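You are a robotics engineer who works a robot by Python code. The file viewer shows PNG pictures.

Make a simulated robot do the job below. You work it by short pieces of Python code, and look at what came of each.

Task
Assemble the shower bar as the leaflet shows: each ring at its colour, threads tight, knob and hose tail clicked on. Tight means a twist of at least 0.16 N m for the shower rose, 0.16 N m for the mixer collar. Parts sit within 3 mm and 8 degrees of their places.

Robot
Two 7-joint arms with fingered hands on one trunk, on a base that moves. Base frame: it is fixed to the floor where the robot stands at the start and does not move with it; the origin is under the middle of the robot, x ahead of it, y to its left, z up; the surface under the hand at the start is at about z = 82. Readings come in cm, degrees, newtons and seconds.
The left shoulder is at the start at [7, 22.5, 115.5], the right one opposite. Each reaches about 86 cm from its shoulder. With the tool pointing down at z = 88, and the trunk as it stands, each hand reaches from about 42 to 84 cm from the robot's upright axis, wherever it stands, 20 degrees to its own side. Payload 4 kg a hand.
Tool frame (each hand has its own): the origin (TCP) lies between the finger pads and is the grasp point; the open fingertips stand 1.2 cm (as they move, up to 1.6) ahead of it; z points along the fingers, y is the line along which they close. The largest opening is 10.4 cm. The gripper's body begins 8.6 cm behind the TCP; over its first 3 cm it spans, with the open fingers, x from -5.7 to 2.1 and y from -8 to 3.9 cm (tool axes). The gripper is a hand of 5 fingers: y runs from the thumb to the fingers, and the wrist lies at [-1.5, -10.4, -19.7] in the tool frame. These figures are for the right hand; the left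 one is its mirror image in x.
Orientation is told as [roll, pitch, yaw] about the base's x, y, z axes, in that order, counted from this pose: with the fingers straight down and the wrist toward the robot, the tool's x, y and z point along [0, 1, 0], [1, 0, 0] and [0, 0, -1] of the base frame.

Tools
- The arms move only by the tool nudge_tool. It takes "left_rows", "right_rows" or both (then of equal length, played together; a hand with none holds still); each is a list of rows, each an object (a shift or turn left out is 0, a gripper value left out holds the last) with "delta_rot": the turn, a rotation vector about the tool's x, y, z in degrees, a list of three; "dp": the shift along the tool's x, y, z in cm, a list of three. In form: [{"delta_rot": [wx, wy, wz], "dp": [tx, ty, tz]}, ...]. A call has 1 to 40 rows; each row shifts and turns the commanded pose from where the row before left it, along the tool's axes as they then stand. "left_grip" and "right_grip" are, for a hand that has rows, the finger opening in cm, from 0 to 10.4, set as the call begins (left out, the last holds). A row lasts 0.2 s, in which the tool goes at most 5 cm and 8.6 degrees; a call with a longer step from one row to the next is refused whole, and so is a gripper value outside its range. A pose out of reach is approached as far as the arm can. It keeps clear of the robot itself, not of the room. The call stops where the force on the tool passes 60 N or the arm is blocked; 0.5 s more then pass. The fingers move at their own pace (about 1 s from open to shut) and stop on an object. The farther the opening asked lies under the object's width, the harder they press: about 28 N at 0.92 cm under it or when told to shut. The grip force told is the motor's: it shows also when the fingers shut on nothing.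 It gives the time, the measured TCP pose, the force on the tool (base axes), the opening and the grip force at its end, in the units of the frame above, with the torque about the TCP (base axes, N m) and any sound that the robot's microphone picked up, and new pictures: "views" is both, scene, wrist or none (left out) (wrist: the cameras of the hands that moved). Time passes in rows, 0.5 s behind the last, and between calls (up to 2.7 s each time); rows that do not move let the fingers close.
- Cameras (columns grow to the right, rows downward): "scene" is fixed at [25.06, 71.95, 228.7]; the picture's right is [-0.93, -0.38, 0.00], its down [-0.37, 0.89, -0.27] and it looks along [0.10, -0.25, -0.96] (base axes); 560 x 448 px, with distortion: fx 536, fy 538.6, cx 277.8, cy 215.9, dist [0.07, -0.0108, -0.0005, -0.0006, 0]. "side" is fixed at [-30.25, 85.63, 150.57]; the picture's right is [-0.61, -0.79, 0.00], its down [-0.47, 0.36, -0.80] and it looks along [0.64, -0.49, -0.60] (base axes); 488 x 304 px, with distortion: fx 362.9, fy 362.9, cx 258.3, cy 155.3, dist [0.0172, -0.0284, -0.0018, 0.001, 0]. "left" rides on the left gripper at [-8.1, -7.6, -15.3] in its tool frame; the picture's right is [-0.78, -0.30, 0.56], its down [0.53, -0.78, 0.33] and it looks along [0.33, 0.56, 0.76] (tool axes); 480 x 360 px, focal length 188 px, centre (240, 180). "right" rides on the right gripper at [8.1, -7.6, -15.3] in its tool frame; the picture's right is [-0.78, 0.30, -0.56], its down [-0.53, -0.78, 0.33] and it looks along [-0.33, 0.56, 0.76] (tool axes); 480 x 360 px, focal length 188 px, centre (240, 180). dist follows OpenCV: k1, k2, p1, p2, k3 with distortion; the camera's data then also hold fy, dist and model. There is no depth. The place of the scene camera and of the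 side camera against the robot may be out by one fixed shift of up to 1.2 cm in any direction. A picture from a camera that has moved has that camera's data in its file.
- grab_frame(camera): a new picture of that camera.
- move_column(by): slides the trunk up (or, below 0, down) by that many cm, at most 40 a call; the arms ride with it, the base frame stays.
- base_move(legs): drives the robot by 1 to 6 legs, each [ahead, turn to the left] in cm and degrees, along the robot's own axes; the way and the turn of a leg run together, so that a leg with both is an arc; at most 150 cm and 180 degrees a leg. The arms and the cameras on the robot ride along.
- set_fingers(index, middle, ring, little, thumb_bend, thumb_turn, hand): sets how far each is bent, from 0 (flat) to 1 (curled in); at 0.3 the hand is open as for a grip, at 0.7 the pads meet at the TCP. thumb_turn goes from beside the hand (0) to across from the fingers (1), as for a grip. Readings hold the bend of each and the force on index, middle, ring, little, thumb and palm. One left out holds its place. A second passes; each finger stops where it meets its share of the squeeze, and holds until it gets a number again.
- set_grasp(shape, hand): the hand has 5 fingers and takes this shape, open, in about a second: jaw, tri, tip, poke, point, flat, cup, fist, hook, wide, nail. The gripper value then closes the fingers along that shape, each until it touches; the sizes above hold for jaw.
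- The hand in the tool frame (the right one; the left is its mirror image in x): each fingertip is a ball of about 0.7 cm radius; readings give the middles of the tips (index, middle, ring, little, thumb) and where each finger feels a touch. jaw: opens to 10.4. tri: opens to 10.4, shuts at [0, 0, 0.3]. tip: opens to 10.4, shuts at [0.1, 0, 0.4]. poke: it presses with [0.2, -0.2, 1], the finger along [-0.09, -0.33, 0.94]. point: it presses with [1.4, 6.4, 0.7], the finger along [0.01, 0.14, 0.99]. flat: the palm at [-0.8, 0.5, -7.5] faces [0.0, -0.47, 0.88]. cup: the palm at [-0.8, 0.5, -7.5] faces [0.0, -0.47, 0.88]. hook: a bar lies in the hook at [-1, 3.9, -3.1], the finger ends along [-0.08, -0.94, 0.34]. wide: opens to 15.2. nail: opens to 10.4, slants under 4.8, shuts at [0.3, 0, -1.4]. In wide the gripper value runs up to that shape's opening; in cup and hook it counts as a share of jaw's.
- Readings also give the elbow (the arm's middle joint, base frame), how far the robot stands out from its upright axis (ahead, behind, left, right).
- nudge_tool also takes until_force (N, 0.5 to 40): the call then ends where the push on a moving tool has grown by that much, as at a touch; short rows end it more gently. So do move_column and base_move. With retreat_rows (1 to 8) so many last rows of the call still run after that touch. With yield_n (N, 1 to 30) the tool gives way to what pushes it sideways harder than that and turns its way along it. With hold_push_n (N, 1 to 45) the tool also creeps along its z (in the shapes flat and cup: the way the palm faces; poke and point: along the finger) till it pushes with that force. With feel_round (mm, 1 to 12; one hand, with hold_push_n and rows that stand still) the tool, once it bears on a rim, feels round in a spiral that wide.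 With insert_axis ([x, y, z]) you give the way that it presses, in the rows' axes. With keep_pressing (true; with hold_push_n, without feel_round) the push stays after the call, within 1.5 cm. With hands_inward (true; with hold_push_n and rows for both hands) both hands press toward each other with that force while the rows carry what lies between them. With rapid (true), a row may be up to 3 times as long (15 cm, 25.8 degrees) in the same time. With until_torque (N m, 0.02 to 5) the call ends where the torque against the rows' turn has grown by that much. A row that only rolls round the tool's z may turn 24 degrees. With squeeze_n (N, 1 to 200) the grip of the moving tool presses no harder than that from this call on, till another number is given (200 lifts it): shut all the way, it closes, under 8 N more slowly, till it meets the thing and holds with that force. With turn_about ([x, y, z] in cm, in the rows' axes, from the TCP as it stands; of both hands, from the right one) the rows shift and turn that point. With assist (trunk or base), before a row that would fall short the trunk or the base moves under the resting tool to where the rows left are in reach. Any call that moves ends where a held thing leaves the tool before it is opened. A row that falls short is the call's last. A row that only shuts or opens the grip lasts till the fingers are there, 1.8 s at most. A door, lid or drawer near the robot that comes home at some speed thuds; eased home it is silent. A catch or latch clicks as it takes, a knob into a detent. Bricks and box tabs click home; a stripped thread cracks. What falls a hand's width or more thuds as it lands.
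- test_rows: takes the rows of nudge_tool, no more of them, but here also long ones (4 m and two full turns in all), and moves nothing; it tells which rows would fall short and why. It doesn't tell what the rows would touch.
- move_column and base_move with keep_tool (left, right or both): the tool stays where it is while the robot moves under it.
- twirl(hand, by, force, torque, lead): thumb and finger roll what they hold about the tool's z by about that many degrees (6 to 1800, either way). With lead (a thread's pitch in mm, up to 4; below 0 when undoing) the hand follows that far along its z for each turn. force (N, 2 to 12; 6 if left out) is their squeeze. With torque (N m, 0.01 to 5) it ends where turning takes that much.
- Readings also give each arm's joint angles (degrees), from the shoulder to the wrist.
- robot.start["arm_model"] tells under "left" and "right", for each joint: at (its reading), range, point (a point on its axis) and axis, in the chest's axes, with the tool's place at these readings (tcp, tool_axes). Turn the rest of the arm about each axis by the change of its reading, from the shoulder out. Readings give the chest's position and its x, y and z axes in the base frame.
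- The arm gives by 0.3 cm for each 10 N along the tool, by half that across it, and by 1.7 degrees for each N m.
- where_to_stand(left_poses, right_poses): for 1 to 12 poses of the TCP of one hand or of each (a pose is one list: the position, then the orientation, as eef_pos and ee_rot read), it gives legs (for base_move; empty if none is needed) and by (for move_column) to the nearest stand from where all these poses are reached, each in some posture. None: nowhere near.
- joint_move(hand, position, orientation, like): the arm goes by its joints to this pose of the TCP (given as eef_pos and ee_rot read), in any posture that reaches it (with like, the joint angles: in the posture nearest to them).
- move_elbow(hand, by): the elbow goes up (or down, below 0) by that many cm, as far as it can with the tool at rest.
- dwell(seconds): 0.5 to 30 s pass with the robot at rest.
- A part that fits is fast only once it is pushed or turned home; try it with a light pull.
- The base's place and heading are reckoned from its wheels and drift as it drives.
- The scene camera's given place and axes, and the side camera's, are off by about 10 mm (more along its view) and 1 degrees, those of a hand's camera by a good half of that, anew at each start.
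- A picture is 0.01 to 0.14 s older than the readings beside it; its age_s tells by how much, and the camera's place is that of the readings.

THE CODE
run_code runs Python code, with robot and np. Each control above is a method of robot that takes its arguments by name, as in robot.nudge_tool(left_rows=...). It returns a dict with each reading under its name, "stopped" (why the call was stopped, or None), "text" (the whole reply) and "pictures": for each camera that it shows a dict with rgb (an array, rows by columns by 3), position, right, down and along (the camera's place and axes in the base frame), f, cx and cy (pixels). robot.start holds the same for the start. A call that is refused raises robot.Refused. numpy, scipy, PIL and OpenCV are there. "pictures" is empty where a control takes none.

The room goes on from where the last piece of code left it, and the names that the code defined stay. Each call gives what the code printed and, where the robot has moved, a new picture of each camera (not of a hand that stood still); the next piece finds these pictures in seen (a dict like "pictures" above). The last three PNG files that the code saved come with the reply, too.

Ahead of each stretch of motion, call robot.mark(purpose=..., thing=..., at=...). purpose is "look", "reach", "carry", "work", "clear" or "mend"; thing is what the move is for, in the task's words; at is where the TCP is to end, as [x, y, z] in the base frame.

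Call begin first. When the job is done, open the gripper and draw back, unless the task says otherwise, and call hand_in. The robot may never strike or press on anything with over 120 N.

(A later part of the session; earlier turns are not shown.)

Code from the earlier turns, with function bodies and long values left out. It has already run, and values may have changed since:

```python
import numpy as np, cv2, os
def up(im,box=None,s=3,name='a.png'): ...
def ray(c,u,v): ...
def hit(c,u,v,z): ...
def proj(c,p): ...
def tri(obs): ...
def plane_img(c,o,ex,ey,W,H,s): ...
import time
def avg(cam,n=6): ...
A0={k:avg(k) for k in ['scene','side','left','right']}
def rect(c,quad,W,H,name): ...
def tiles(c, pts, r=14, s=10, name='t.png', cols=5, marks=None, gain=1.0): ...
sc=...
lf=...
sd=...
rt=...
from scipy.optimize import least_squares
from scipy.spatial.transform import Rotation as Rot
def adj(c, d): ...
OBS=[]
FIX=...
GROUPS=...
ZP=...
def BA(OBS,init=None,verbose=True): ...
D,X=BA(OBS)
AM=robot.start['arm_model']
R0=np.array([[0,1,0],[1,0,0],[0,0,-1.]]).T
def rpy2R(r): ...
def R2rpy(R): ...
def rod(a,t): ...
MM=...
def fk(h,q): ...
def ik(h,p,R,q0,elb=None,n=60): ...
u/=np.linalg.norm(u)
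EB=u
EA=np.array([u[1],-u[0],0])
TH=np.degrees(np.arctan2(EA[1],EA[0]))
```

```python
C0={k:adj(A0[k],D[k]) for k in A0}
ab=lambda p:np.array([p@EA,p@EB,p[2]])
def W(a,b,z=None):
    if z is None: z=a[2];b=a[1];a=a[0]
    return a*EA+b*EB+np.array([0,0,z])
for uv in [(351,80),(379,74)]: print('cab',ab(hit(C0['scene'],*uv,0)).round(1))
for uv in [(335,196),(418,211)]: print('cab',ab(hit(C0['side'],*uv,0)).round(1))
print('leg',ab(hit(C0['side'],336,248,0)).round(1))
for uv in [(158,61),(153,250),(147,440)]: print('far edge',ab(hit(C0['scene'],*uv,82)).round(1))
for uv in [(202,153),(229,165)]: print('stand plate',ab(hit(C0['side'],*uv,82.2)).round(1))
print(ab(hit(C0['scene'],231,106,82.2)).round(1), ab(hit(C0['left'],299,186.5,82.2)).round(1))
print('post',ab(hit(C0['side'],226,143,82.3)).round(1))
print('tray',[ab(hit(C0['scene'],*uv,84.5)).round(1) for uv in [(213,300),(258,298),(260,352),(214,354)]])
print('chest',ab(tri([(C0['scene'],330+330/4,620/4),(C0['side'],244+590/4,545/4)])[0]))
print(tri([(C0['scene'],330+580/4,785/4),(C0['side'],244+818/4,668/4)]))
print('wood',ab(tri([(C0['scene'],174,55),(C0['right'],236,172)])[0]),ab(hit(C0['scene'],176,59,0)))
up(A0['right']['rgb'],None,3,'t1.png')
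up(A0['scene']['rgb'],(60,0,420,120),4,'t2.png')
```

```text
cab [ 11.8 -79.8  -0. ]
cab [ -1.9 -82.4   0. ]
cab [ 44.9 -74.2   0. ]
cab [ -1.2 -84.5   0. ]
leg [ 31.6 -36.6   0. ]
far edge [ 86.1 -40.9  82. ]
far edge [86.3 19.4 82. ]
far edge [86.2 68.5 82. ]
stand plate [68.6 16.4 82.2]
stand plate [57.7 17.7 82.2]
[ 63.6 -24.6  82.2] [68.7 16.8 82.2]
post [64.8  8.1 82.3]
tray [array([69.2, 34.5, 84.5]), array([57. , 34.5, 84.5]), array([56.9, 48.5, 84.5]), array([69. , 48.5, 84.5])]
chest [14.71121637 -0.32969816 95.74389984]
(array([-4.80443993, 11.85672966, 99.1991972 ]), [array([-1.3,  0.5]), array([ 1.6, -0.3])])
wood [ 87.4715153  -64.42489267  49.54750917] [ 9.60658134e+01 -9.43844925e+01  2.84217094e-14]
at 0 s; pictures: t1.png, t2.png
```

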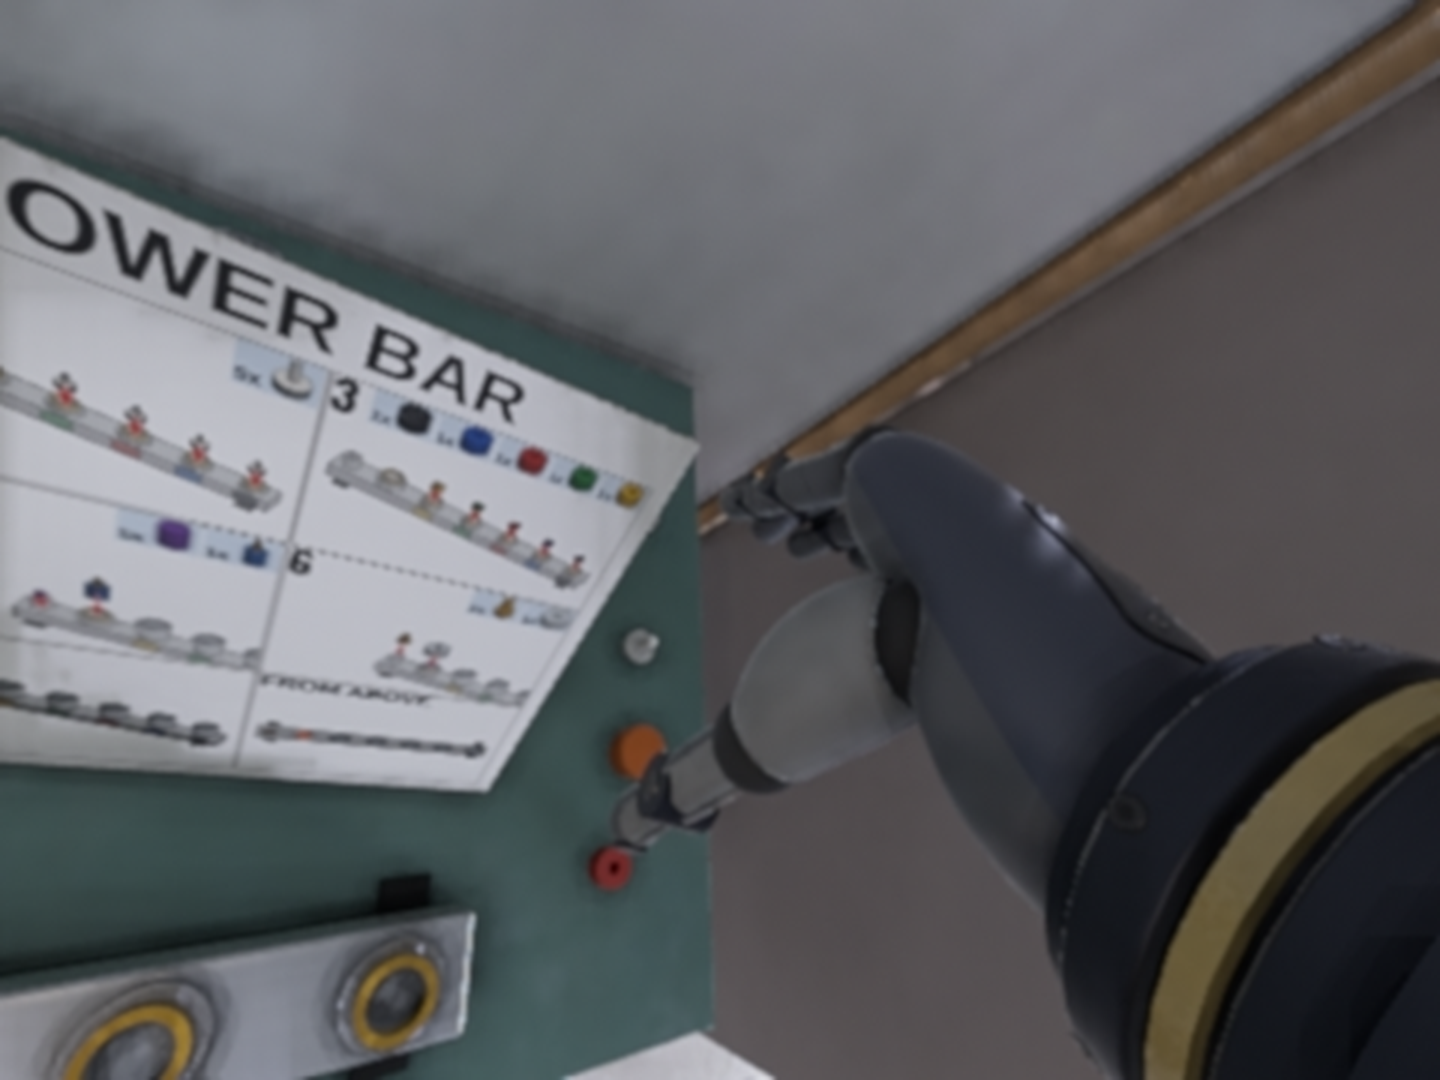

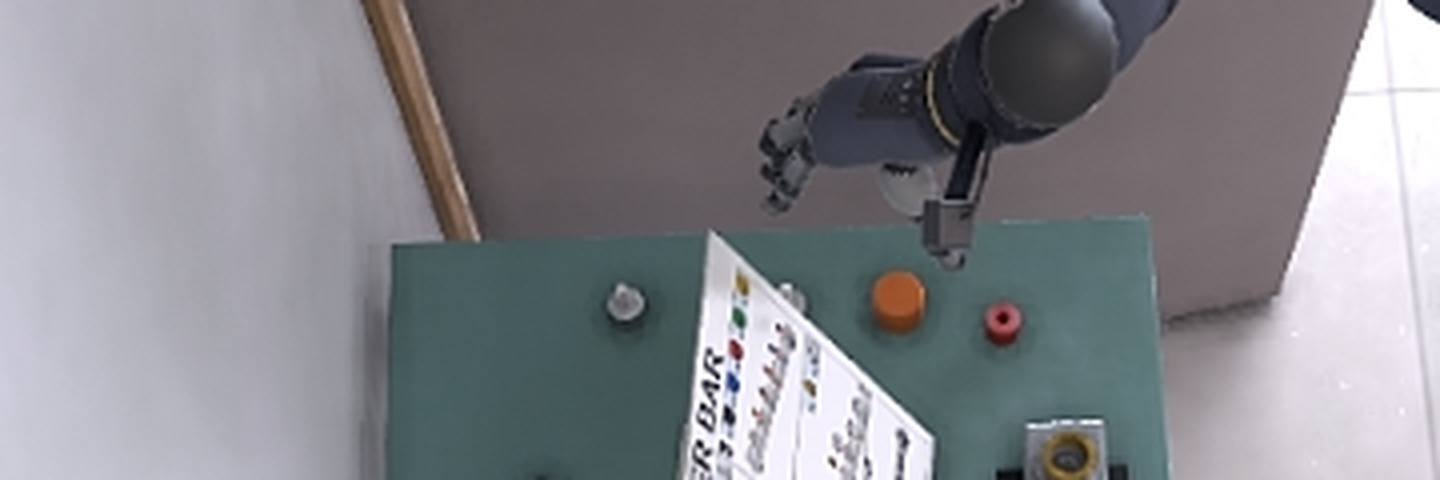

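```python
def Rx(t): c,s=np.cos(t),np.sin(t);return np.array([[1,0,0],[0,c,-s],[0,s,c]])
def Ry(t): c,s=np.cos(t),np.sin(t);return np.array([[c,0,s],[0,1,0],[-s,0,c]])
def Rz(t): c,s=np.cos(t),np.sin(t);return np.array([[c,-s,0],[s,c,0],[0,0,1]])
SG={'left':1,'right':-1}
RT0={h:fk(h,np.zeros(7))[1] for h in SG}
WT={h:np.array([1.5*SG[h],-10.4,-19.7]) for h in SG}
E0=np.array([2,0,-33.]);F0=np.array([-2,0,-31.])
PS=np.radians(np.arange(-180,180,6.))
def allik(h,p,R,psi=PS):
    # chest frame. returns q (n,7) best branch, margin, elbow, wrist, d
    s=SG[h];S=np.array([6.98,22.5*s,0]);Wp=p+R@WT[h];v=Wp-S;d=np.linalg.norm(v)
    l1,l2=np.linalg.norm(E0),np.linalg.norm(F0)
    c=(d*d-l1*l1-l2*l2)/(2*l1*l2)
    if abs(c)>1: return None
    q4=np.arccos(c)+np.arctan2(2,33)+np.arctan2(2,31)
    w=E0+Ry(-q4)@F0;wn=w/d;n=v/d
    e1=E0-(E0@wn)*wn;e1/=np.linalg.norm(e1);B0=np.stack([wn,e1,np.cross(wn,e1)],1)
    dn=np.array([0,0,-1.])-n*(-n[2]);dn/=np.linalg.norm(dn);out=np.cross(n,dn)*s
    e=np.cos(psi)[:,None]*dn+np.sin(psi)[:,None]*out
    B=np.stack([np.tile(n,(len(psi),1)),e,np.cross(n,e)],2);Rs=B@B0.T
    el=S+Rs@E0
    a=Rot.from_matrix(Rs).as_euler('YXZ',degrees=True);qa=np.stack([-a[:,0],s*a[:,1],s*a[:,2]],1)
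    wrap=lambda x:(x+180)%360-180
    qb=np.stack([wrap(qa[:,0]+180),wrap(180-qa[:,1]),wrap(qa[:,2]+180)],1)
    rg=MM[h]['rng'];mg=lambda q,r:np.minimum(q-r[:,0],r[:,1]-q).min(1)
    Rw=np.transpose(Rs@Ry(-q4),(0,2,1))@R@RT0[h].T
    a=Rot.from_matrix(Rw).as_euler('ZYZ',degrees=True);wa=np.stack([s*a[:,0],-a[:,1],s*a[:,2]],1)
    wb=np.stack([wrap(wa[:,0]+180),-wa[:,1],wrap(wa[:,2]+180)],1)
    return dict(sh=[qa,qb],wr=[wa,wb],msh=[mg(qa,rg[:3]),mg(qb,rg[:3])],mwr=[mg(wa,rg[4:]),mg(wb,rg[4:])],q4=np.degrees(q4),el=el,W=Wp,S=S,d=d)
HS=np.array([[-1.5,-10.4,-19.7,4.4],[-1.5,-7.1,-15.3,4.2],[-1.7,-3.5,-12,4],[-1.7,0,-10,4],[-1.7,2,-7.5,3.8],[.5,4.5,-3.5,1.5],[-4.3,4.5,-3.5,1.5],[0,-4,-7,2.2],[0,-4,-3,1.3],[8.6,-8.4,-16.3,2.6],[4,-8,-16,1.5],[0,0,0,1.5]])
def hand_sph(h,p,R):
    P_=HS[:,:3]*[-SG[h],1,1];return p+P_@R.T,HS[:,3]
# everything below in the table frame (a,b,z)
LF=dict(o=np.array([44.7,-22.9]),t=np.array([5,41.8])/np.hypot(5,41.8),L=42.1)
def seg2(px,py,a,b):
    a=np.array(a,float);b=np.array(b,float);d=b-a;t=np.clip(((px-a[0])*d[0]+(py-a[1])*d[1])/(d@d),0,1);return np.hypot(px-a[0]-t*d[0],py-a[1]-t*d[1])
def d_leaf(P_):
    q=P_[...,:2]-LF['o'];t=q@LF['t'];n=q@np.array([LF['t'][1],-LF['t'][0]]);z=P_[...,2]
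    d2=np.minimum(seg2(n,z,(0,82),(15.2,108.1)),seg2(n,z,(17,82),(15.2,105)))
    ins=(z<82+n*26/15.2)&(n<15.5);d2=np.where(ins,0,d2)
    return np.hypot(d2,np.maximum(0,np.maximum(-t,t-LF['L'])))
def d_env(P_): return np.minimum(np.minimum(d_leaf(P_),87-P_[...,0]),(P_[...,1]-(-83+0.2*(P_[...,0]+2)))*0.98-3)
def d_chest(Pc):
    q=np.maximum(0,np.abs(Pc-[5,0,-5])-[10.5,14,14]);return np.linalg.norm(q,axis=-1)
def tR(yaw,pitch=0,roll=0): return Rz(np.radians(yaw))@Ry(np.radians(pitch))@Rx(np.radians(roll))@R0
def evalpose(h,p,R,st,psi=PS):
    # st=(a,b,heading,chest z)
    Rc=Rz(np.radians(st[2]));c=np.array([st[0],st[1],st[3]])
    k=allik(h,Rc.T@(p-c),Rc.T@R,psi)
    if k is None: return None
    hp,hr=hand_sph(h,p,R);ch=(d_env(hp)-hr).min();cs=(d_chest((hp-c)@Rc)-hr).min()
    t=np.linspace(0,1,7)[None,:,None]
    fa=k['el'][:,None]*(1-t)+k['W']*t;ua=k['S']*(1-t[:,3:])+k['el'][:,None]*t[:,3:]
    arm=np.concatenate([fa,ua],1);rad=np.r_[5.5,5,5,4.8,4.5,4.3,4.3,5.5,5.5,5.5,5.5]
    aw=arm@Rc.T+c
    ca=(np.minimum(d_env(aw),aw[...,2]-91)-rad).min(1);cs2=np.minimum((d_chest(arm)-rad).min(1),cs)
    jm=np.minimum(np.minimum(np.maximum(*k['msh']),np.maximum(*k['mwr'])),144-k['q4'])
    return dict(k=k,hand=ch,arm=ca,self=cs2,jm=jm,d=k['d'],el=k['el']@Rc.T+c)
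def score(e):
    if e is None: return -99,0
    s=np.minimum.reduce([np.minimum(e['arm'],e['hand']),e['self']+2,e['jm']/3,np.full(len(e['jm']),(63.5-e['d'])*1.5)]);i=s.argmax();return s[i],i
import warnings;warnings.filterwarnings('ignore')
T={k:ab(v) for k,v in X.items()}
for h,q in [('left',robot.start['left_joint angles']),('right',robot.start['right_joint angles'])]:
    p,R,pts,_=fk(h,q);k=allik(h,p,R,np.radians(np.arange(-180,180,1.)));i=np.linalg.norm(k['el']-pts[3],axis=1).argmin();print(h,i-180,k['sh'][0][i].round(),k['q4'],k['wr'][0][i].round(),k['wr'][1][i].round(),q)
t0=time.time()
for st in [(0,0,-24.5),(0,10,0),(8,10,0),(14,10,0),(20,10,0)]:
  print(st)
  for n in ['R1','V3','black','R2','V1']:
    for h in SG:
        best=max([(score(evalpose(h,np.r_[T[n][:2],84.5],tR(y),st+(z,)))[0],y,z) for y in range(-120,121,10) for z in range(115,145,7)])
        print('  ',n,h,np.round(best,1),end='')
    print()
print(time.time()-t0)
```

```text
left 54 [17. 79. 24.] 112.78151232108499 [ 82. -98.  18.] [ -98.   98. -162.] [16.9, 78.9, 24.6, 112.8, 81.9, -97.7, 18.0]
right 82 [ 99.  16. -72.] 96.2345561465101 [  64. -101.   73.] [-116.  101. -107.] [98.8, 16.3, -72.1, 96.3, -116.3, 101.1, -106.9]
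(0, 0, -24.5)
   R1 left [ -1.7 -30.  122. ]   R1 right [-99 120 143]
   V3 left [ -0.8 -90.  115. ]   V3 right [-99 120 143]
   black left [ -2. -40. 129.]   black right [-99 120 143]
   R2 left [  1.6 -10.  136. ]   R2 right [-99 120 143]
   V1 left [-99 120 143]   V1 right [  1.3 -30.  115. ]
(0, 10, 0)
   R1 left [-99 120 143]   R1 right [ -2.3  10.  115. ]
   V3 left [ -2.9 -20.  115. ]   V3 right [ -2.9   0.  122. ]
   black left [-99 120 143]   black right [ -2.  30. 122.]
   R2 left [1.00e-01 0.00e+00 1.15e+02]   R2 right [-99 120 143]
   V1 left [-99 120 143]   V1 right [  3.8  30.  115. ]
(8, 10, 0)
   R1 left [ -2.5 -20.  115. ]   R1 right [ -0.8  50.  122. ]
   V3 left [ -1.9 -80.  115. ]   V3 right [ -1.5  70.  122. ]
   black left [-99 120 143]   black right [  0.6  70.  115. ]
   R2 left [  1.6 -10.  129. ]   R2 right [ -2.4  30.  122. ]
   V1 left [-99 120 143]   V1 right [  8.3  50.  115. ]
(14, 10, 0)
   R1 left [ -1.3 -60.  122. ]   R1 right [  1.8  80.  122. ]
   V3 left [   1.5 -110.   115. ]   V3 right [  1.2  90.  122. ]
   black left [-99 120 143]   black right [  1.9  90.  122. ]
   R2 left [  2.4 -90.  115. ]   R2 right [ -0.6  60.  122. ]
   V1 left [-99 120 143]   V1 right [  8.8  60.  122. ]
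(20, 10, 0)
   R1 left [  1.4 -90.  122. ]   R1 right [  2.7  90.  129. ]
   V3 left [   2.2 -110.   129. ]   V3 right [  3. 100. 136.]
   black left [ -2.3 -60.  122. ]   black right [  4.9 100.  129. ]
   R2 left [  2.4 -90.  129. ]   R2 right [  2.4  90.  122. ]
   V1 left [-99 120 143]   V1 right [  8.8  60.  129. ]
4.783094882965088
at 0 s; pictures: none, as the robot has not moved
```

```python
def yr(h,p,st,thr=2.5,ys=range(-180,181,10)):
    s=[score(evalpose(h,np.array(p,float),tR(y),st))[0] for y in ys]
    ok=[y for y,v in zip(ys,s) if v>=thr]
    runs=[];
    for y in ok:
        if runs and y-runs[-1][1]==10: runs[-1][1]=y
        else: runs.append([y,y])
    return runs,round(max(s),1)
for st in [(12,10,0),(16,10,0),(20,10,0)]:
  for z in (122,130,138):
    print(st,z)
    for h,ns in [('right',['s1','s2','s3','mix','red','knob','V2','V1','black','R1','V3']),('left',['s2','s3','s4','s5','mix','inlet','V4','V5','V3','blue','yel','R2','R4','cart'])]:
        print('  ',h,'; '.join(f"{n} {yr(h,np.r_[T[n][:2],max(T[n][2],84)+(2 if n[0] in 'smi' else -1)],st+(z,),thr=2)}" for n in ns))
```

```text
64(6.5)); V1 ([[20, 60]], np.float64(6.5)); black ([], np.float64(0.2)); R1 ([], np.float64(1.2)); V3 ([], np.float64(-0.3))
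   left s2 ([[-180, -70], [180, 180]], np.float64(5.9)); s3 ([[-180, -70], [120, 180]], np.float64(9.2)); s4 ([[-180, -80], [80, 180]], np.float64(10.6)); s5 ([[-180, -90], [80, 180]], np.float64(8.4)); mix ([[-180, -90], [90, 180]], np.float64(6.3)); inlet ([[-180, -50], [110, 180]], np.float64(7.1)); V4 ([[-180, 180]], np.float64(7.9)); V5 ([[-180, 180]], np.float64(9.0)); V3 ([], np.float64(-1.9)); blue ([[-80, 160]], np.float64(7.4)); yel ([[-70, -20], [20, 30]], np.float64(3.4)); R2 ([], np.float64(1.6)); R4 ([[-40, 70]], np.float64(5.7)); cart ([[-70, 10]], np.float64(5.5))
(12, 10, 0) 138
   right s1 ([[-180, 180]], np.float64(10.4)); s2 ([[-180, 180]], np.float64(10.5)); s3 ([[-180, 180]], np.float64(11.5)); mix ([[50, 150]], np.float64(4.3)); red ([[-180, 180]], np.float64(7.4)); knob ([[-180, -180], [-50, 180]], np.float64(7.9)); V2 ([[-180, -170], [-10, 110], [170, 180]], np.float64(6.5)); V1 ([[20, 40]], np.float64(4.2)); black ([], np.float64(-1.6)); R1 ([], np.float64(0.5)); V3 ([], np.float64(-2.4))
   left s2 ([[-160, -20]], np.float64(5.7)); s3 ([[-180, 30], [130, 180]], np.float64(10.3)); s4 ([[-180, 180]], np.float64(11.8)); s5 ([[-180, 180]], np.float64(11.8)); mix ([[-180, 180]], np.float64(10.0)); inlet ([[-180, 180]], np.float64(10.8)); V4 ([[-180, 180]], np.float64(8.9)); V5 ([[-180, 180]], np.float64(9.0)); V3 ([], np.float64(-2.6)); blue ([[-50, 130]], np.float64(7.4)); yel ([[-40, -20], [20, 30]], np.float64(3.4)); R2 ([], np.float64(1.6)); R4 ([[-20, 60]], np.float64(5.2)); cart ([[-70, 10]], np.float64(5.5))
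(16, 10, 0) 122
   right s1 ([[140, 150]], np.float64(2.1)); s2 ([], np.float64(1.9)); s3 ([[-180, -150], [150, 180]], np.float64(3.1)); mix ([[140, 160]], np.float64(3.9)); red ([[-180, -100], [-10, 180]], np.float64(7.4)); knob ([[-180, -180], [-50, 180]], np.float64(6.8)); V2 ([[-180, -170], [-10, 180]], np.float64(6.5)); V1 ([[-180, -130], [20, 110], [180, 180]], np.float64(8.8)); black ([[90, 100]], np.float64(2.2)); R1 ([[80, 90]], np.float64(2.7)); V3 ([[100, 110]], np.float64(2.3))
   left s2 ([[-180, -140], [180, 180]], np.float64(5.0)); s3 ([[-180, -140], [150, 180]], np.float64(3.6)); s4 ([[-180, -140], [150, 180]], np.float64(3.4)); s5 ([[-180, -160], [150, 180]], np.float64(2.7)); mix ([], np.float64(1.2)); inlet ([[-160, -120]], np.float64(2.3)); V4 ([[-180, -70], [60, 180]], np.float64(7.9)); V5 ([[-180, -10], [150, 180]], np.float64(7.7)); V3 ([], np.float64(2.0)); blue ([[-180, 180]], np.float64(7.4)); yel ([[-100, -20], [20, 30], [70, 70]], np.float64(4.9)); R2 ([[-90, -90]], np.float64(2.4)); R4 ([[-80, 70]], np.float64(5.7)); cart ([[-70, 10]], np.float64(5.5))
(16, 10, 0) 130
   right s1 ([[-180, -130], [70, 180]], np.float64(5.1)); s2 ([[-180, -110], [110, 180]], np.float64(4.9)); s3 ([[-180, -110], [110, 180]], np.float64(8.1)); mix ([[90, 160]], np.float64(3.9)); red ([[-180, 180]], np.float64(7.4)); knob ([[-180, -180], [-50, 180]], np.float64(7.9)); V2 ([[-180, -170], [-10, 180]], np.float64(6.5)); V1 ([[-150, -120], [20, 80]], np.float64(8.4)); black ([], np.float64(1.7)); R1 ([[80, 90]], np.float64(2.1)); V3 ([[100, 100]], np.float64(2.2))
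   left s2 ([[-180, -90], [180, 180]], np.float64(5.0)); s3 ([[-180, -90], [130, 180]], np.float64(7.6)); s4 ([[-180, -100], [110, 180]], np.float64(9.4)); s5 ([[-180, -120], [110, 180]], np.float64(6.6)); mix ([[-180, -110], [120, 180]], np.float64(4.1)); inlet ([[-180, -60], [140, 180]], np.float64(5.1)); V4 ([[-180, 180]], np.float64(7.9)); V5 ([[-180, 180]], np.float64(9.0)); V3 ([], np.float64(0.4)); blue ([[-180, -170], [-110, 180]], np.float64(7.4)); yel ([[-90, -20], [20, 30]], np.float64(4.3)); R2 ([], np.float64(1.8)); R4 ([[-60, 70]], np.float64(5.7)); cart ([[-70, 10]], np.float64(5.5))
(16, 10, 0) 138
   right s1 ([[-180, 180]], np.float64(9.1)); s2 ([[-180, 180]], np.float64(8.9)); s3 ([[-180, 180]], np.float64(11.1)); mix ([[40, 150]], np.float64(3.8)); red ([[-180, 180]], np.float64(7.4)); knob ([[-180, -180], [-50, 180]], np.float64(7.9)); V2 ([[-180, -170], [-10, 180]], np.float64(6.5)); V1 ([[-130, -120], [20, 60]], np.float64(6.2)); black ([], np.float64(0.9)); R1 ([], np.float64(1.3)); V3 ([], np.float64(-0.3))
   left s2 ([[-160, -20]], np.float64(5.5)); s3 ([[-180, 30], [140, 180]], np.float64(9.8)); s4 ([[-180, 180]], np.float64(11.2)); s5 ([[-180, 180]], np.float64(10.4)); mix ([[-180, 180]], np.float64(8.1)); inlet ([[-180, 180]], np.float64(9.0)); V4 ([[-180, 180]], np.float64(8.9)); V5 ([[-180, 180]], np.float64(9.0)); V3 ([], np.float64(-1.9)); blue ([[-60, 150]], np.float64(7.4)); yel ([[-60, -20], [20, 30]], np.float64(3.4)); R2 ([], np.float64(1.6)); R4 ([[-40, 70]], np.float64(5.7)); cart ([[-70, 10]], np.float64(5.5))
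(20, 10, 0) 122
   right s1 ([], np.float64(0.1)); s2 ([], np.float64(-0.2)); s3 ([], np.float64(1.0)); mix ([[150, 150]], np.float64(2.1)); red ([[-180, -120], [-10, 180]], np.float64(7.4)); knob ([[-180, -180], [-40, 180]], np.float64(6.5)); V2 ([[-180, -170], [-10, 180]], np.float64(6.5)); V1 ([[-180, -110], [20, 180]], np.float64(8.8)); black ([[90, 110]], np.float64(4.0)); R1 ([[-60, -60], [80, 90]], np.float64(2.7)); V3 ([[100, 110]], np.float64(3.0))
   left s2 ([[-170, -150]], np.float64(3.6)); s3 ([], np.float64(1.0)); s4 ([], np.float64(1.0)); s5 ([], np.float64(1.0)); mix ([], np.float64(-1.1)); inlet ([], np.float64(0.4)); V4 ([[-180, -90], [80, 180]], np.float64(7.4)); V5 ([[-180, -10], [170, 180]], np.float64(6.7)); V3 ([[-110, -110]], np.float64(2.2)); blue ([[-180, 180]], np.float64(7.4)); yel ([[-100, -20], [20, 30], [70, 70]], np.float64(4.9)); R2 ([[-90, -90]], np.float64(2.4)); R4 ([[-100, 70]], np.float64(5.7)); cart ([[-70, 10]], np.float64(4.3))
(20, 10, 0) 130
   right s1 ([[-180, -160], [80, 180]], np.float64(3.3)); s2 ([[-180, -130], [150, 180]], np.float64(3.1)); s3 ([[-180, -130], [130, 180]], np.float64(5.9)); mix ([[110, 150]], np.float64(3.2)); red ([[-180, 180]], np.float64(7.4)); knob ([[-180, -180], [-50, 180]], np.float64(7.9)); V2 ([[-180, -170], [-10, 180]], np.float64(6.5)); V1 ([[-180, -110], [20, 120], [170, 180]], np.float64(8.8)); black ([[90, 110]], np.float64(4.1)); R1 ([[-60, -60], [80, 90]], np.float64(2.7)); V3 ([[100, 110]], np.float64(3.0))
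   left s2 ([[-170, -110]], np.float64(4.1)); s3 ([[-180, -110], [140, 180]], np.float64(6.4)); s4 ([[-180, -120], [130, 180]], np.float64(6.7)); s5 ([[-180, -140], [130, 180]], np.float64(5.0)); mix ([[-180, -160], [160, 180]], np.float64(2.2)); inlet ([[-180, -70], [170, 180]], np.float64(3.4)); V4 ([[-180, 180]], np.float64(7.9)); V5 ([[-180, 20], [40, 180]], np.float64(9.0)); V3 ([[-110, -110]], np.float64(2.2)); blue ([[-180, 180]], np.float64(7.4)); yel ([[-100, -20], [20, 30], [70, 70]], np.float64(4.9)); R2 ([[-90, -90]], np.float64(2.4)); R4 ([[-80, 70]], np.float64(5.7)); cart ([[-70, 10]], np.float64(5.5))
(20, 10, 0) 138
   right s1 ([[-180, 180]], np.float64(7.5)); s2 ([[-180, 180]], np.float64(7.3)); s3 ([[-180, 180]], np.float64(9.4)); mix ([[40, 140]], np.float64(3.7)); red ([[-180, 180]], np.float64(7.4)); knob ([[-180, -180], [-50, 180]], np.float64(7.9)); V2 ([[-180, -170], [-10, 180]], np.float64(6.5)); V1 ([[-150, -110], [20, 80]], np.float64(8.3)); black ([], np.float64(1.7)); R1 ([[80, 80]], np.float64(2.1)); V3 ([], np.float64(1.6))
   left s2 ([[-160, -20]], np.float64(5.5)); s3 ([[-180, 30], [150, 180]], np.float64(8.8)); s4 ([[-180, 60], [80, 180]], np.float64(10.4)); s5 ([[-180, 180]], np.float64(9.0)); mix ([[-180, 180]], np.float64(6.4)); inlet ([[-180, 180]], np.float64(7.5)); V4 ([[-180, 180]], np.float64(8.7)); V5 ([[-180, 180]], np.float64(9.0)); V3 ([], np.float64(-0.1)); blue ([[-180, -180], [-90, 180]], np.float64(7.4)); yel ([[-90, -20], [20, 30]], np.float64(4.3)); R2 ([], np.float64(1.8)); R4 ([[-60, 70]], np.float64(5.7)); cart ([[-70, 10]], np.float64(5.5))
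at 0 s; pictures: none, as the robot has not moved
```

```python
ST=dict(robot.start)
def pose(h,st=None):
    st=st or ST; return np.array(st[h+'_eef_pos'],float),rpy2R(st[h+'_ee_rot'])
def rows_between(poses):
    rows=[]
    for (p0,Ra),(p1,Rb) in zip(poses[:-1],poses[1:]):
        rows.append(dict(dp=[round(float(x),4) for x in Ra.T@(p1-p0)],delta_rot=[round(float(x),4) for x in Rot.from_matrix(Ra.T@Rb).as_rotvec(degrees=True)]))
    return rows
for p,y in [((30,-5,92),0),((22,-5,80),0),((20,-10,72),0),((18,-5,66),0),((18,-5,72),60)]:
    r=robot.test_rows(right_rows=rows_between([pose('right'),(np.array(p,float),tR(y))]));print(p,y,r['text'],{k:v for k,v in r.items() if k not in('text','pictures')})
for uv,z in [((412,155),105),((412,155),100),((425,130),112),((440,105),118)]: print(hit(C0['scene'],*uv,z).round(1))
print(hit(C0['side'],391,136,99),hit(C0['side'],448,167,99))
```

```text
(30, -5, 92) 0 right hand would fall short: row 1 (row 1: joint 4 at its end (1 is at the shoulder); short by 5.4 cm and 0.0 degrees; the last pose is in reach with the trunk moved by 10.0 cm; with assist the robot looks for a place from which the rows are in reach)
right fingertips at the last pose, as now bent (base frame): [[35.7, -4.5, 91.8], [35.8, -6.2, 91.7], [35.8, -7.9, 92.1], [35.6, -9.4, 94.0], [24.0, -5.1, 91.8]] {'stopped': None, 'right hand would fall short': 'row 1 (row 1: joint 4 at its end (1 is at the shoulder); short by 5.4 cm and 0.0 degrees; the last pose is in reach with the trunk moved by 10.0 cm; with assist the robot looks for a place from which the rows are in reach)', 'right fingertips at the last pose, as now bent (base frame)': [[35.7, -4.5, 91.8], [35.8, -6.2, 91.7], [35.8, -7.9, 92.1], [35.6, -9.4, 94.0], [24.0, -5.1, 91.8]]}
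(22, -5, 80) 0 right hand would fall short: row 1 (row 1: joint 4 at its end (1 is at the shoulder); short by 14.2 cm and 0.0 degrees; the last pose is in reach with the trunk moved by 10.0 cm; with assist the robot looks for a place from which the rows are in reach)
right fingertips at the last pose, as now bent (base frame): [[27.8, -4.5, 79.7], [27.9, -6.2, 79.6], [27.9, -7.9, 80.0], [27.7, -9.4, 81.9], [16.1, -5.1, 79.8]] {'stopped': None, 'right hand would fall short': 'row 1 (row 1: joint 4 at its end (1 is at the shoulder); short by 14.2 cm and 0.0 degrees; the last pose is in reach with the trunk moved by 10.0 cm; with assist the robot looks for a place from which the rows are in reach)', 'right fingertips at the last pose, as now bent (base frame)': [[27.8, -4.5, 79.7], [27.9, -6.2, 79.6], [27.9, -7.9, 80.0], [27.7, -9.4, 81.9], [16.1, -5.1, 79.8]]}
(20, -10, 72) 0 right hand would fall short: row 1 (row 1: joint 4 at its end (1 is at the shoulder); short by 21.6 cm and 0.0 degrees; another posture of the arm reaches the last pose; with assist the robot looks for a place from which the rows are in reach)
right fingertips at the last pose, as now bent (base frame): [[25.8, -9.5, 71.7], [25.9, -11.2, 71.6], [25.9, -12.9, 72.0], [25.7, -14.4, 73.9], [14.1, -10.1, 71.8]] {'stopped': None, 'right hand would fall short': 'row 1 (row 1: joint 4 at its end (1 is at the shoulder); short by 21.6 cm and 0.0 degrees; another posture of the arm reaches the last pose; with assist the robot looks for a place from which the rows are in reach)', 'right fingertips at the last pose, as now bent (base frame)': [[25.8, -9.5, 71.7], [25.9, -11.2, 71.6], [25.9, -12.9, 72.0], [25.7, -14.4, 73.9], [14.1, -10.1, 71.8]]}
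(18, -5, 66) 0 right hand would fall short: row 1 (row 1: the arm would meet the robot's body; short by 17.2 cm and 0.0 degrees; another posture of the arm reaches the last pose; with assist the robot looks for a place from which the rows are in reach)
right fingertips at the last pose, as now bent (base frame): [[23.8, -4.5, 65.7], [23.9, -6.2, 65.6], [23.9, -7.9, 66.0], [23.7, -9.4, 67.9], [12.1, -5.1, 65.8]] {'stopped': None, 'right hand would fall short': "row 1 (row 1: the arm would meet the robot's body; short by 17.2 cm and 0.0 degrees; another posture of the arm reaches the last pose; with assist the robot looks for a place from which the rows are in reach)", 'right fingertips at the last pose, as now bent (base frame)': [[23.8, -4.5, 65.7], [23.9, -6.2, 65.6], [23.9, -7.9, 66.0], [23.7, -9.4, 67.9], [12.1, -5.1, 65.8]]}
(18, -5, 72) 60 right hand would fall short: row 1 (row 1: joint 4 at its end (1 is at the shoulder); short by 23.2 cm and 26.0 degrees; another posture of the arm reaches the last pose; with assist the robot looks for a place from which the rows are in reach)
right fingertips at the last pose, as now bent (base frame): [[20.4, 0.2, 71.7], [21.9, -0.5, 71.6], [23.3, -1.4, 72.0], [24.5, -2.3, 73.9], [15.0, -10.2, 71.8]] {'stopped': None, 'right hand would fall short': 'row 1 (row 1: joint 4 at its end (1 is at the shoulder); short by 23.2 cm and 26.0 degrees; another posture of the arm reaches the last pose; with assist the robot looks for a place from which the rows are in reach)', 'right fingertips at the last pose, as now bent (base frame)': [[20.4, 0.2, 71.7], [21.9, -0.5, 71.6], [23.3, -1.4, 72.0], [24.5, -2.3, 73.9], [15.0, -10.2, 71.8]]}
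[ 13.8   9.7 105. ]
[ 13.4   7.2 100. ]
[ 13.6   5.8 112. ]
[ 13.    1.9 118. ]
[11.34398035 11.53611774 99.        ] [-4.46802491 12.03233449 99.        ]
at 0 s; pictures: scene, side
```

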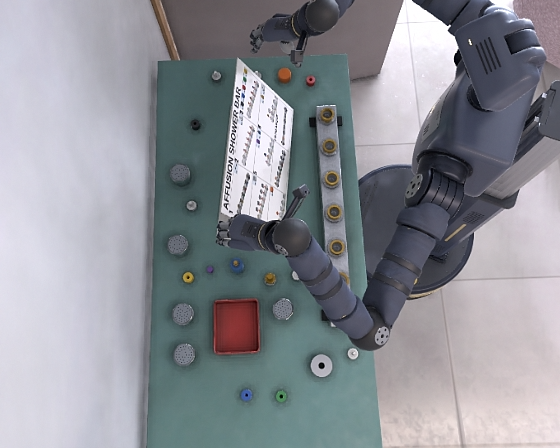

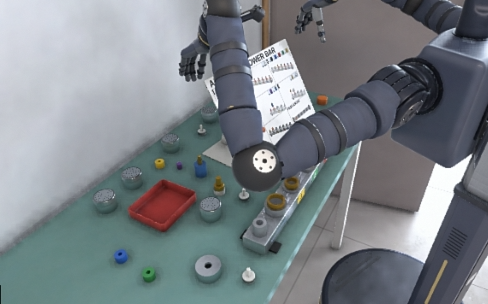

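```python
def best(h,p,st,ys,zs):
    return max([(round(float(score(evalpose(h,np.array(p,float),tR(y),st+(z,)))[0]),1),y,z) for y in ys for z in zs])
res=[]
for a in (14,18,22):
  for b in (0,5,10):
    for hd in (0,10):
        st=(a,b,hd);o={}
        o['R1r']=best('right',[78.4,-2,85],st,range(60,121,10),(120,126,132))
        o['V3r']=best('right',[75.4,7.1,85],st,range(60,121,10),(120,126,132))
        o['V3l']=best('left',[75.4,7.1,85],st,range(-120,-59,10),(120,126,132))
        o['blk']=best('right',[74.5,-18.3,83.3],st,range(60,121,10),(120,126,132))
        o['R2l']=best('left',[78.7,19.1,85],st,range(-120,1,10),(120,126,132))
        o['mixr']=best('right',[35.2,31.2,95],st,range(0,121,20),(132,138,144))
        o['s2l']=best('left',[35.2,-8,90],st,range(-120,1,20),(132,138,144))
        print(st,' '.join(f'{k}{v}' for k,v in o.items()))
```

```text
(14, 0, 0) R1r(2.1, 80, 126) V3r(0.7, 90, 120) V3l(0.8, -110, 120) blk(4.2, 100, 120) R2l(2.4, -90, 120) mixr(0.7, 100, 132) s2l(10.2, -100, 138)
(14, 0, 10) R1r(2.7, 90, 126) V3r(3.0, 100, 126) V3l(-0.7, -90, 120) blk(4.8, 100, 126) R2l(1.6, -10, 132) mixr(3.3, 100, 132) s2l(8.5, -60, 144)
(14, 5, 0) R1r(2.1, 80, 126) V3r(1.3, 90, 126) V3l(1.2, -110, 120) blk(3.1, 90, 120) R2l(2.4, -90, 120) mixr(2.6, 100, 138) s2l(8.0, -80, 138)
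(14, 5, 10) R1r(2.7, 90, 132) V3r(3.0, 100, 126) V3l(-0.7, -90, 120) blk(4.2, 100, 126) R2l(1.6, -10, 132) mixr(4.7, 100, 138) s2l(6.2, -80, 138)
(14, 10, 0) R1r(2.1, 80, 126) V3r(1.4, 100, 120) V3l(0.7, -100, 120) blk(1.8, 80, 120) R2l(2.4, -90, 120) mixr(4.6, 100, 138) s2l(5.9, -100, 132)
(14, 10, 10) R1r(2.7, 90, 132) V3r(3.0, 100, 132) V3l(-0.7, -90, 120) blk(3.0, 90, 126) R2l(1.6, -10, 132) mixr(6.6, 100, 138) s2l(4.0, -100, 132)
(18, 0, 0) R1r(2.7, 90, 126) V3r(3.0, 100, 126) V3l(2.2, -110, 132) blk(4.8, 100, 126) R2l(2.4, -90, 126) mixr(0.1, 100, 132) s2l(10.0, -100, 144)
(18, 0, 10) R1r(2.7, 90, 132) V3r(3.0, 100, 132) V3l(0.8, -110, 120) blk(4.8, 100, 132) R2l(2.4, -90, 120) mixr(2.5, 120, 132) s2l(8.9, -80, 144)
(18, 5, 0) R1r(2.7, 90, 132) V3r(3.0, 100, 126) V3l(2.2, -110, 126) blk(4.8, 100, 120) R2l(2.4, -90, 132) mixr(2.4, 100, 132) s2l(7.9, -80, 144)
(18, 5, 10) R1r(2.7, 90, 132) V3r(3.0, 100, 132) V3l(1.2, -110, 120) blk(4.8, 100, 132) R2l(2.4, -90, 120) mixr(3.9, 120, 138) s2l(6.5, -60, 144)
(18, 10, 0) R1r(2.7, 90, 132) V3r(3.0, 100, 132) V3l(2.2, -110, 126) blk(3.4, 90, 126) R2l(2.4, -90, 132) mixr(3.8, 120, 138) s2l(5.5, -80, 144)
(18, 10, 10) R1r(2.7, 90, 132) V3r(3.0, 100, 132) V3l(0.7, -100, 120) blk(4.7, 100, 132) R2l(2.4, -90, 120) mixr(5.8, 120, 138) s2l(4.1, -80, 144)
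(22, 0, 0) R1r(2.7, 90, 132) V3r(3.0, 100, 132) V3l(2.2, -110, 132) blk(4.8, 100, 132) R2l(2.4, -90, 132) mixr(-0.8, 120, 132) s2l(10.1, -100, 144)
(22, 0, 10) R1r(2.7, 90, 132) V3r(3.0, 100, 132) V3l(2.2, -110, 126) blk(4.8, 100, 132) R2l(2.4, -90, 132) mixr(1.5, 120, 132) s2l(9.3, -80, 144)
(22, 5, 0) R1r(2.7, 90, 132) V3r(3.0, 100, 132) V3l(2.2, -110, 132) blk(4.8, 100, 132) R2l(2.4, -90, 132) mixr(1.2, 120, 132) s2l(8.0, -80, 144)
(22, 5, 10) R1r(2.7, 90, 132) V3r(3.0, 100, 132) V3l(2.2, -110, 126) blk(4.8, 100, 132) R2l(2.4, -90, 132) mixr(3.1, 120, 138) s2l(6.9, -60, 144)
(22, 10, 0) R1r(2.7, 90, 132) V3r(3.0, 100, 132) V3l(2.2, -110, 132) blk(4.8, 100, 132) R2l(2.4, -90, 132) mixr(3.8, 80, 144) s2l(5.5, -80, 144)
(22, 10, 10) R1r(2.7, 90, 132) V3r(3.0, 100, 132) V3l(2.2, -110, 126) blk(4.8, 100, 132) R2l(2.4, -90, 132) mixr(5.2, 100, 144) s2l(4.5, -80, 144)
at 0 s; pictures: none, as the robot has not moved
```

```python
def d_chest(Pc):
    q=np.maximum(0,np.abs(Pc-[4.5,0,-4])-[9.5,13,13]);return np.linalg.norm(q,axis=-1)
def show(h,p,y,st,step=30,lo=-30,hi=181):
    psi=np.radians(np.arange(lo,hi,step*1.));e=evalpose(h,np.array(p,float),tR(y) if np.isscalar(y) else y,st,psi)
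    if e is None: print(h,p,'out');return
    k=e['k'];print(h,np.round(p,1),y if np.isscalar(y) else '',st,'d',round(e['d'],1),'hand',round(e['hand'],1),'q4',round(k['q4']))
    for i in range(len(psi)):
        print('   psi',int(round(np.degrees(psi[i]))),'arm',e['arm'][i].round(1),'self',e['self'][i].round(1),k['sh'][0][i].round().astype(int),int(k['msh'][0][i]),'| neg',k['wr'][0][i].round().astype(int),'pos',k['wr'][1][i].round().astype(int),e['el'][i].round().astype(int))
st=(16,5,10)
show('right',[78.4,-2,85],85,st+(130,),lo=30)
show('right',[75.4,7.1,85],95,st+(130,),lo=30)
show('right',[74.5,-18.3,83.3],95,st+(130,),lo=30)
show('right',[35.2,-18,92],60,st+(142,),hi=121)
show('right',[35.2,2,92],60,st+(142,),hi=121)
show('left',[35.2,22,92],-30,st+(142,),hi=121)
show('left',[35.2,-8,92],-50,st+(142,),hi=121)
```

```text
right [78.4 -2.  85. ] 85 (16, 5, 10, 130) d 58.1 hand 2.4 q4 57
   psi 30 arm -5.0 self 9.0 [ 38  17 -22] 40 | neg [ 61 -77 -71] pos [-119   77  109] [ 49 -21 106]
   psi 60 arm -4.1 self 11.7 [ 48  28 -52] 51 | neg [ 86 -63 -67] pos [-94  63 113] [ 52 -26 111]
   psi 90 arm 0.5 self 13.1 [ 63  33 -87] 56 | neg [114 -48 -70] pos [-66  48 110] [ 55 -28 117]
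   psi 120 arm 3.7 self 13.0 [  78   30 -122] 25 | neg [151 -37 -84] pos [-29  37  96] [ 58 -26 123]
   psi 150 arm 3.7 self 11.5 [  89   20 -153] -5 | neg [-163  -36 -109] pos [17 36 71] [ 59 -21 127]
   psi 180 arm 3.7 self 9.2 [ 92   6 180] -32 | neg [-122  -45 -127] pos [58 45 53] [ 60 -14 129]
right [75.4  7.1 85. ] 95 (16, 5, 10, 130) d 58.4 hand 2.1 q4 56
   psi 30 arm -4.4 self 7.3 [ 41  11 -30] 33 | neg [ 61 -76 -71] pos [-119   76  109] [ 50 -17 107]
   psi 60 arm -4.1 self 9.9 [ 51  20 -60] 43 | neg [ 86 -62 -67] pos [-94  62 113] [ 53 -21 111]
   psi 90 arm 0.4 self 11.2 [ 65  23 -92] 46 | neg [115 -48 -70] pos [-65  48 110] [ 56 -22 117]
   psi 120 arm 4.1 self 11.0 [  79   19 -124] 23 | neg [152 -38 -85] pos [-28  38  95] [ 59 -20 123]
   psi 150 arm 4.9 self 9.4 [  88    9 -153] -5 | neg [-163  -36 -109] pos [17 36 71] [ 60 -15 127]
   psi 180 arm 4.9 self 7.1 [  91   -4 -180] -32 | neg [-123  -45 -126] pos [57 45 54] [ 59  -8 129]
right [ 74.5 -18.3  83.3] 95 (16, 5, 10, 130) d 58.3 hand 4.4 q4 56
   psi 30 arm -1.2 self 11.5 [31 27 -6] 50 | neg [ 63 -92 -95] pos [-117   92   85] [ 46 -28 106]
   psi 60 arm 1.8 self 14.2 [ 37  40 -36] 62 | neg [ 89 -78 -92] pos [-91  78  88] [ 47 -33 110]
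   psi 90 arm 3.4 self 15.7 [ 52  48 -74] 70 | neg [117 -63 -95] pos [-63  63  85] [ 50 -35 116]
   psi 120 arm 4.8 self 15.8 [  72   47 -115] 31 | neg [ 149  -53 -107] pos [-31  53  73] [ 53 -34 122]
   psi 150 arm 5.7 self 14.6 [  86   37 -151] -4 | neg [-173  -50 -125] pos [ 7 50 55] [ 56 -30 126]
   psi 180 arm 5.8 self 12.6 [  90   24 -180] -32 | neg [-137  -56 -141] pos [43 56 39] [ 59 -24 128]
right [ 35.2 -18.   92. ] 60 (16, 5, 10, 142) d 32.8 hand 9.0 q4 126
   psi -30 arm 16.4 self -5.1 [ 24 -35 111] -11 | neg [   5 -119 -153] pos [-175  119   27] [ 34   3 116]
   psi 0 arm 16.4 self -5.0 [ -8 -36  76] -13 | neg [  30 -111 -124] pos [-150  111   56] [ 20   1 114]
   psi 30 arm 16.4 self -4.0 [-35 -24  48] 0 | neg [  47  -94 -102] pos [-133   94   78] [  9  -7 116]
   psi 60 arm 16.4 self 3.5 [-51  -3  28] 15 | neg [ 58 -72 -85] pos [-122   72   95] [  3 -19 120]
   psi 90 arm 16.4 self 10.1 [-60  21  14] 5 | neg [ 62 -48 -69] pos [-118   48  111] [  4 -32 125]
   psi 120 arm 16.4 self 16.0 [-64  46   1] 1 | neg [ 54 -24 -45] pos [-126   24  135] [ 12 -43 130]
right [35.2  2.  92. ] 60 (16, 5, 10, 142) d 31.7 hand 11.1 q4 128
   psi -30 arm 16.4 self 6.5 [-46  10 -22] 20 | neg [ 12 -50 -35] pos [-168   50  145] [  6 -25 118]
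   psi 0 arm 16.4 self 9.1 [-31  32 -42] 35 | neg [ -1 -47   2] pos [ 179   47 -178] [ 16 -35 117]
   psi 30 arm 16.4 self 9.1 [ -2  46 -76] 64 | neg [-13 -51  38] pos [ 167   51 -142] [ 30 -38 118]
   psi 60 arm 16.4 self 9.1 [  35   43 -117] 29 | neg [-20 -59  70] pos [ 160   59 -110] [ 44 -35 121]
   psi 90 arm 12.4 self 8.3 [  59   26 -146] 1 | neg [-21 -69  99] pos [159  69 -81] [ 54 -25 125]
   psi 120 arm 15.0 self 6.9 [  70    2 -163] -16 | neg [-17 -79 126] pos [163  79 -54] [ 57 -11 129]
left [35.2 22.  92. ] -30 (16, 5, 10, 142) d 31.3 hand 13.4 q4 129
   psi -30 arm 16.4 self -2.5 [-45 -20   9] 3 | neg [ 28 -64 -70] pos [-152   64  110] [  0  14 119]
   psi 0 arm 16.4 self 5.8 [-46   7  -6] 20 | neg [ 23 -52 -40] pos [-157   52  140] [ -4  28 118]
   psi 30 arm 16.4 self 11.3 [-39  32 -23] 27 | neg [ 10 -44  -4] pos [-170   44  176] [  0  42 119]
   psi 60 arm 16.4 self 11.3 [-17  53 -53] 49 | neg [ -8 -43  36] pos [ 172   43 -144] [ 10  52 121]
   psi 90 arm 16.4 self 11.3 [  29   58 -107] 40 | neg [-22 -51  73] pos [ 158   51 -107] [ 23  56 125]
   psi 120 arm 16.4 self 11.3 [  62   41 -147] 0 | neg [-27 -63 103] pos [153  63 -77] [ 37  53 128]
left [35.2 -8.  92. ] -50 (16, 5, 10, 142) d 42.3 hand 9.6 q4 105
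   psi -30 arm 14.7 self 2.4 [-23  -3 -59] 20 | neg [-17 -58  -6] pos [163  58 174] [  8  23 111]
   psi 0 arm 12.5 self 4.7 [ -1   6 -79] 28 | neg [-12 -64  21] pos [ 168   64 -159] [ 18  30 109]
   psi 30 arm 14.7 self 4.8 [  22    6 -101] 29 | neg [ -6 -68  47] pos [ 174   68 -133] [ 30  32 111]
   psi 60 arm 16.4 self 3.4 [  43   -2 -121] 20 | neg [  2 -68  73] pos [-178   68 -107] [ 41  29 117]
   psi 90 arm 16.4 self 2.1 [  61  -17 -137] 6 | neg [  9 -66 100] pos [-171   66  -80] [ 47  22 126]
   psi 120 arm 16.4 self 0.1 [  76  -35 -150] -12 | neg [ 15 -61 126] pos [-165   61  -54] [ 47  13 134]
at 0 s; pictures: none, as the robot has not moved
```

```python
from scipy.optimize import fsolve
RW=Rz(np.radians(TH))  # table frame -> base frame
def drive(st,legs,n=20):
    a,b,h=st;out=[(a,b,h)]
    for s,t in legs:
        for i in range(n):
            hm=np.radians(h+t/n/2);a+=s/n*np.cos(hm);b+=s/n*np.sin(hm);h+=t/n;out.append((a,b,h))
    return out
st0=tuple(ab(np.array([0.,0,0]))[:2])+(-TH,)
sol=fsolve(lambda x:np.array(drive(st0,[(4,x[0]),(x[1],x[2])])[-1])-[18,5,8],[50,15,-17]);print(sol)
LEGS=[[4,float(sol[0])],[float(sol[1]),float(sol[2])]]
def body(h,q,st):
    Rc=Rz(np.radians(st[2]));c=np.array([st[0],st[1],st[3]]);p,R,pts,_=fk(h,q)
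    hp,hr=hand_sph(h,p,R);t=np.linspace(0,1,7)[:,None]
    arm=np.r_[pts[3]*(1-t)+pts[5]*t,pts[1]*(1-t[3:])+pts[3]*t[3:]];rad=np.r_[5.5,5,5,4.8,4.5,4.3,4.3,5.5,5.5,5.5,5.5]
    Pc=np.r_[hp,arm];r=np.r_[hr,rad];return Pc@Rc.T+c,r,Pc,Rc@p+c
def qfor(h,p,R,st,psi,br=0):
    e=evalpose(h,np.array(p,float),R,st,np.radians([psi*1.]));k=e['k'];return np.r_[k['sh'][0][0],k['q4'],k['wr'][br][0]]
stF=(18,5,8,142.4)
show('right',[55.5,-35,115],40,stF)
show('right',[55.5,-34,85],40,stF)
q0=np.array(ST['right_joint angles']);q1=qfor('right',[55.5,-35,115],tR(40),stF,50);print(q1)
for st in [st0+(142.4,),stF]:
  for t in np.linspace(0,1,11):
    Pw,r,Pc,p=body('right',q0+(q1-q0)*t,st);print(round(t,1),p.round(),(d_env(Pw)-r).min().round(1),(d_chest(Pc)-r).min().round(1))
print([round((d_env(body('right',q1,s+(142.4,))[0])-body('right',q1,s+(142.4,))[1]).min(),1) for s in drive(st0,LEGS)[::4]])
```

```text
[ 54.22986567  15.04133074 -21.67566327]
right [ 55.5 -35.  115. ] 40 (18, 5, 8, 142.4) d 34.4 hand 11.1 q4 122
   psi -30 arm 9.8 self 6.6 [33  5 71] 28 | neg [  13 -144  -88] pos [-167  144   92] [ 47 -19 115]
   psi 0 arm 15.3 self 9.4 [10 16 59] 39 | neg [  51 -130  -54] pos [-129  130  126] [ 36 -26 112]
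   psi 30 arm 18.8 self 13.1 [-13  31  52] 52 | neg [  72 -106  -40] pos [-108  106  140] [ 25 -35 115]
   psi 60 arm 22.2 self 16.5 [-39  47  53] 26 | neg [ 85 -79 -35] pos [-95  79 145] [ 19 -43 125]
   psi 90 arm 22.2 self 18.7 [-76  60  67] -10 | neg [ 99 -53 -36] pos [-81  53 144] [ 18 -48 138]
   psi 120 arm 21.3 self 19.2 [-131   63  100] -65 | neg [124 -27 -51] pos [-56  27 129] [ 23 -48 151]
   psi 150 arm 22.2 self 17.7 [-177   53  123] -110 | neg [-156  -18 -122] pos [24 18 58] [ 32 -43 161]
   psi 180 arm 22.2 self 14.8 [154  38 129] 16 | neg [-109  -39 -159] pos [71 39 21] [ 43 -36 164]
right [ 55.5 -34.   85. ] 40 (18, 5, 8, 142.4) d 49.9 hand 4.6 q4 85
   psi -30 arm 9.4 self 3.2 [19 -6 83] 16 | neg [  15  -96 -113] pos [-165   96   67] [ 38 -13 111]
   psi 0 arm 9.4 self 4.9 [ 0  0 59] 23 | neg [ 37 -87 -94] pos [-143   87   86] [ 29 -18 109]
   psi 30 arm 9.4 self 8.3 [-15  13  38] 35 | neg [ 56 -72 -80] pos [-124   72  100] [ 23 -26 111]
   psi 60 arm 9.4 self 12.6 [-25  30  19] 41 | neg [ 73 -53 -70] pos [-107   53  110] [ 20 -35 116]
   psi 90 arm 9.4 self 16.5 [-29  49  -1] 37 | neg [ 92 -32 -66] pos [-88  32 114] [ 23 -42 123]
   psi 120 arm 9.4 self 19.1 [-17  68 -34] 49 | neg [133 -13 -87] pos [-47  13  93] [ 30 -47 129]
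   psi 150 arm 9.4 self 19.6 [  44   74 -115] 31 | neg [-118  -17 -175] pos [62 17  5] [ 39 -46 134]
   psi 180 arm 9.4 self 18.0 [  74   58 -167] -19 | neg [-87 -37 175] pos [93 37 -5] [ 48 -42 136]
[-29.87021491  41.37687605  51.50855023 122.42887282  80.88050723
 -88.36477088 -35.6517116 ]
0.0 [ 50. -22. 139.] 25.5 10.4
0.1 [ 47. -12. 139.] 24.2 11.1
0.2 [ 44.  -8. 148.] 23.8 11.4
0.3 [ 43. -15. 158.] 24.1 11.5
0.4 [ 44. -30. 162.] 21.8 11.6
0.5 [ 44. -47. 157.] 16.1 11.9
0.6 [ 42. -61. 146.] 8.8 12.6
0.7 [ 36. -67. 133.] 3.7 13.4
0.8 [ 28. -67. 122.] 5.5 14.2
0.9 [ 19. -61. 116.] 9.5 14.9
1.0 [ 10. -54. 115.] 17.1 15.5
0.0 [ 72.  13. 139.] 8.5 10.4
0.1 [ 64.  20. 139.] 13.9 11.1
0.2 [ 59.  22. 148.] 16.1 11.4
0.3 [ 63.  15. 158.] 10.1 11.5
0.4 [ 72.   3. 162.] 5.5 11.6
0.5 [ 81. -11. 157.] 4.4 11.9
0.6 [ 86. -24. 146.] -0.3 12.6
0.7 [ 84. -32. 133.] 1.1 13.4
0.8 [ 78. -36. 122.] 6.0 14.2
0.9 [ 67. -36. 116.] 13.7 14.9
1.0 [ 56. -35. 115.] 11.1 15.5
[np.float64(17.1), np.float64(16.5), np.float64(17.1), np.float64(19.9), np.float64(12.4), np.float64(7.9), np.float64(7.3), np.float64(7.5), np.float64(8.4), np.float64(9.8), np.float64(11.1)]
at 0 s; pictures: none, as the robot has not moved
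```

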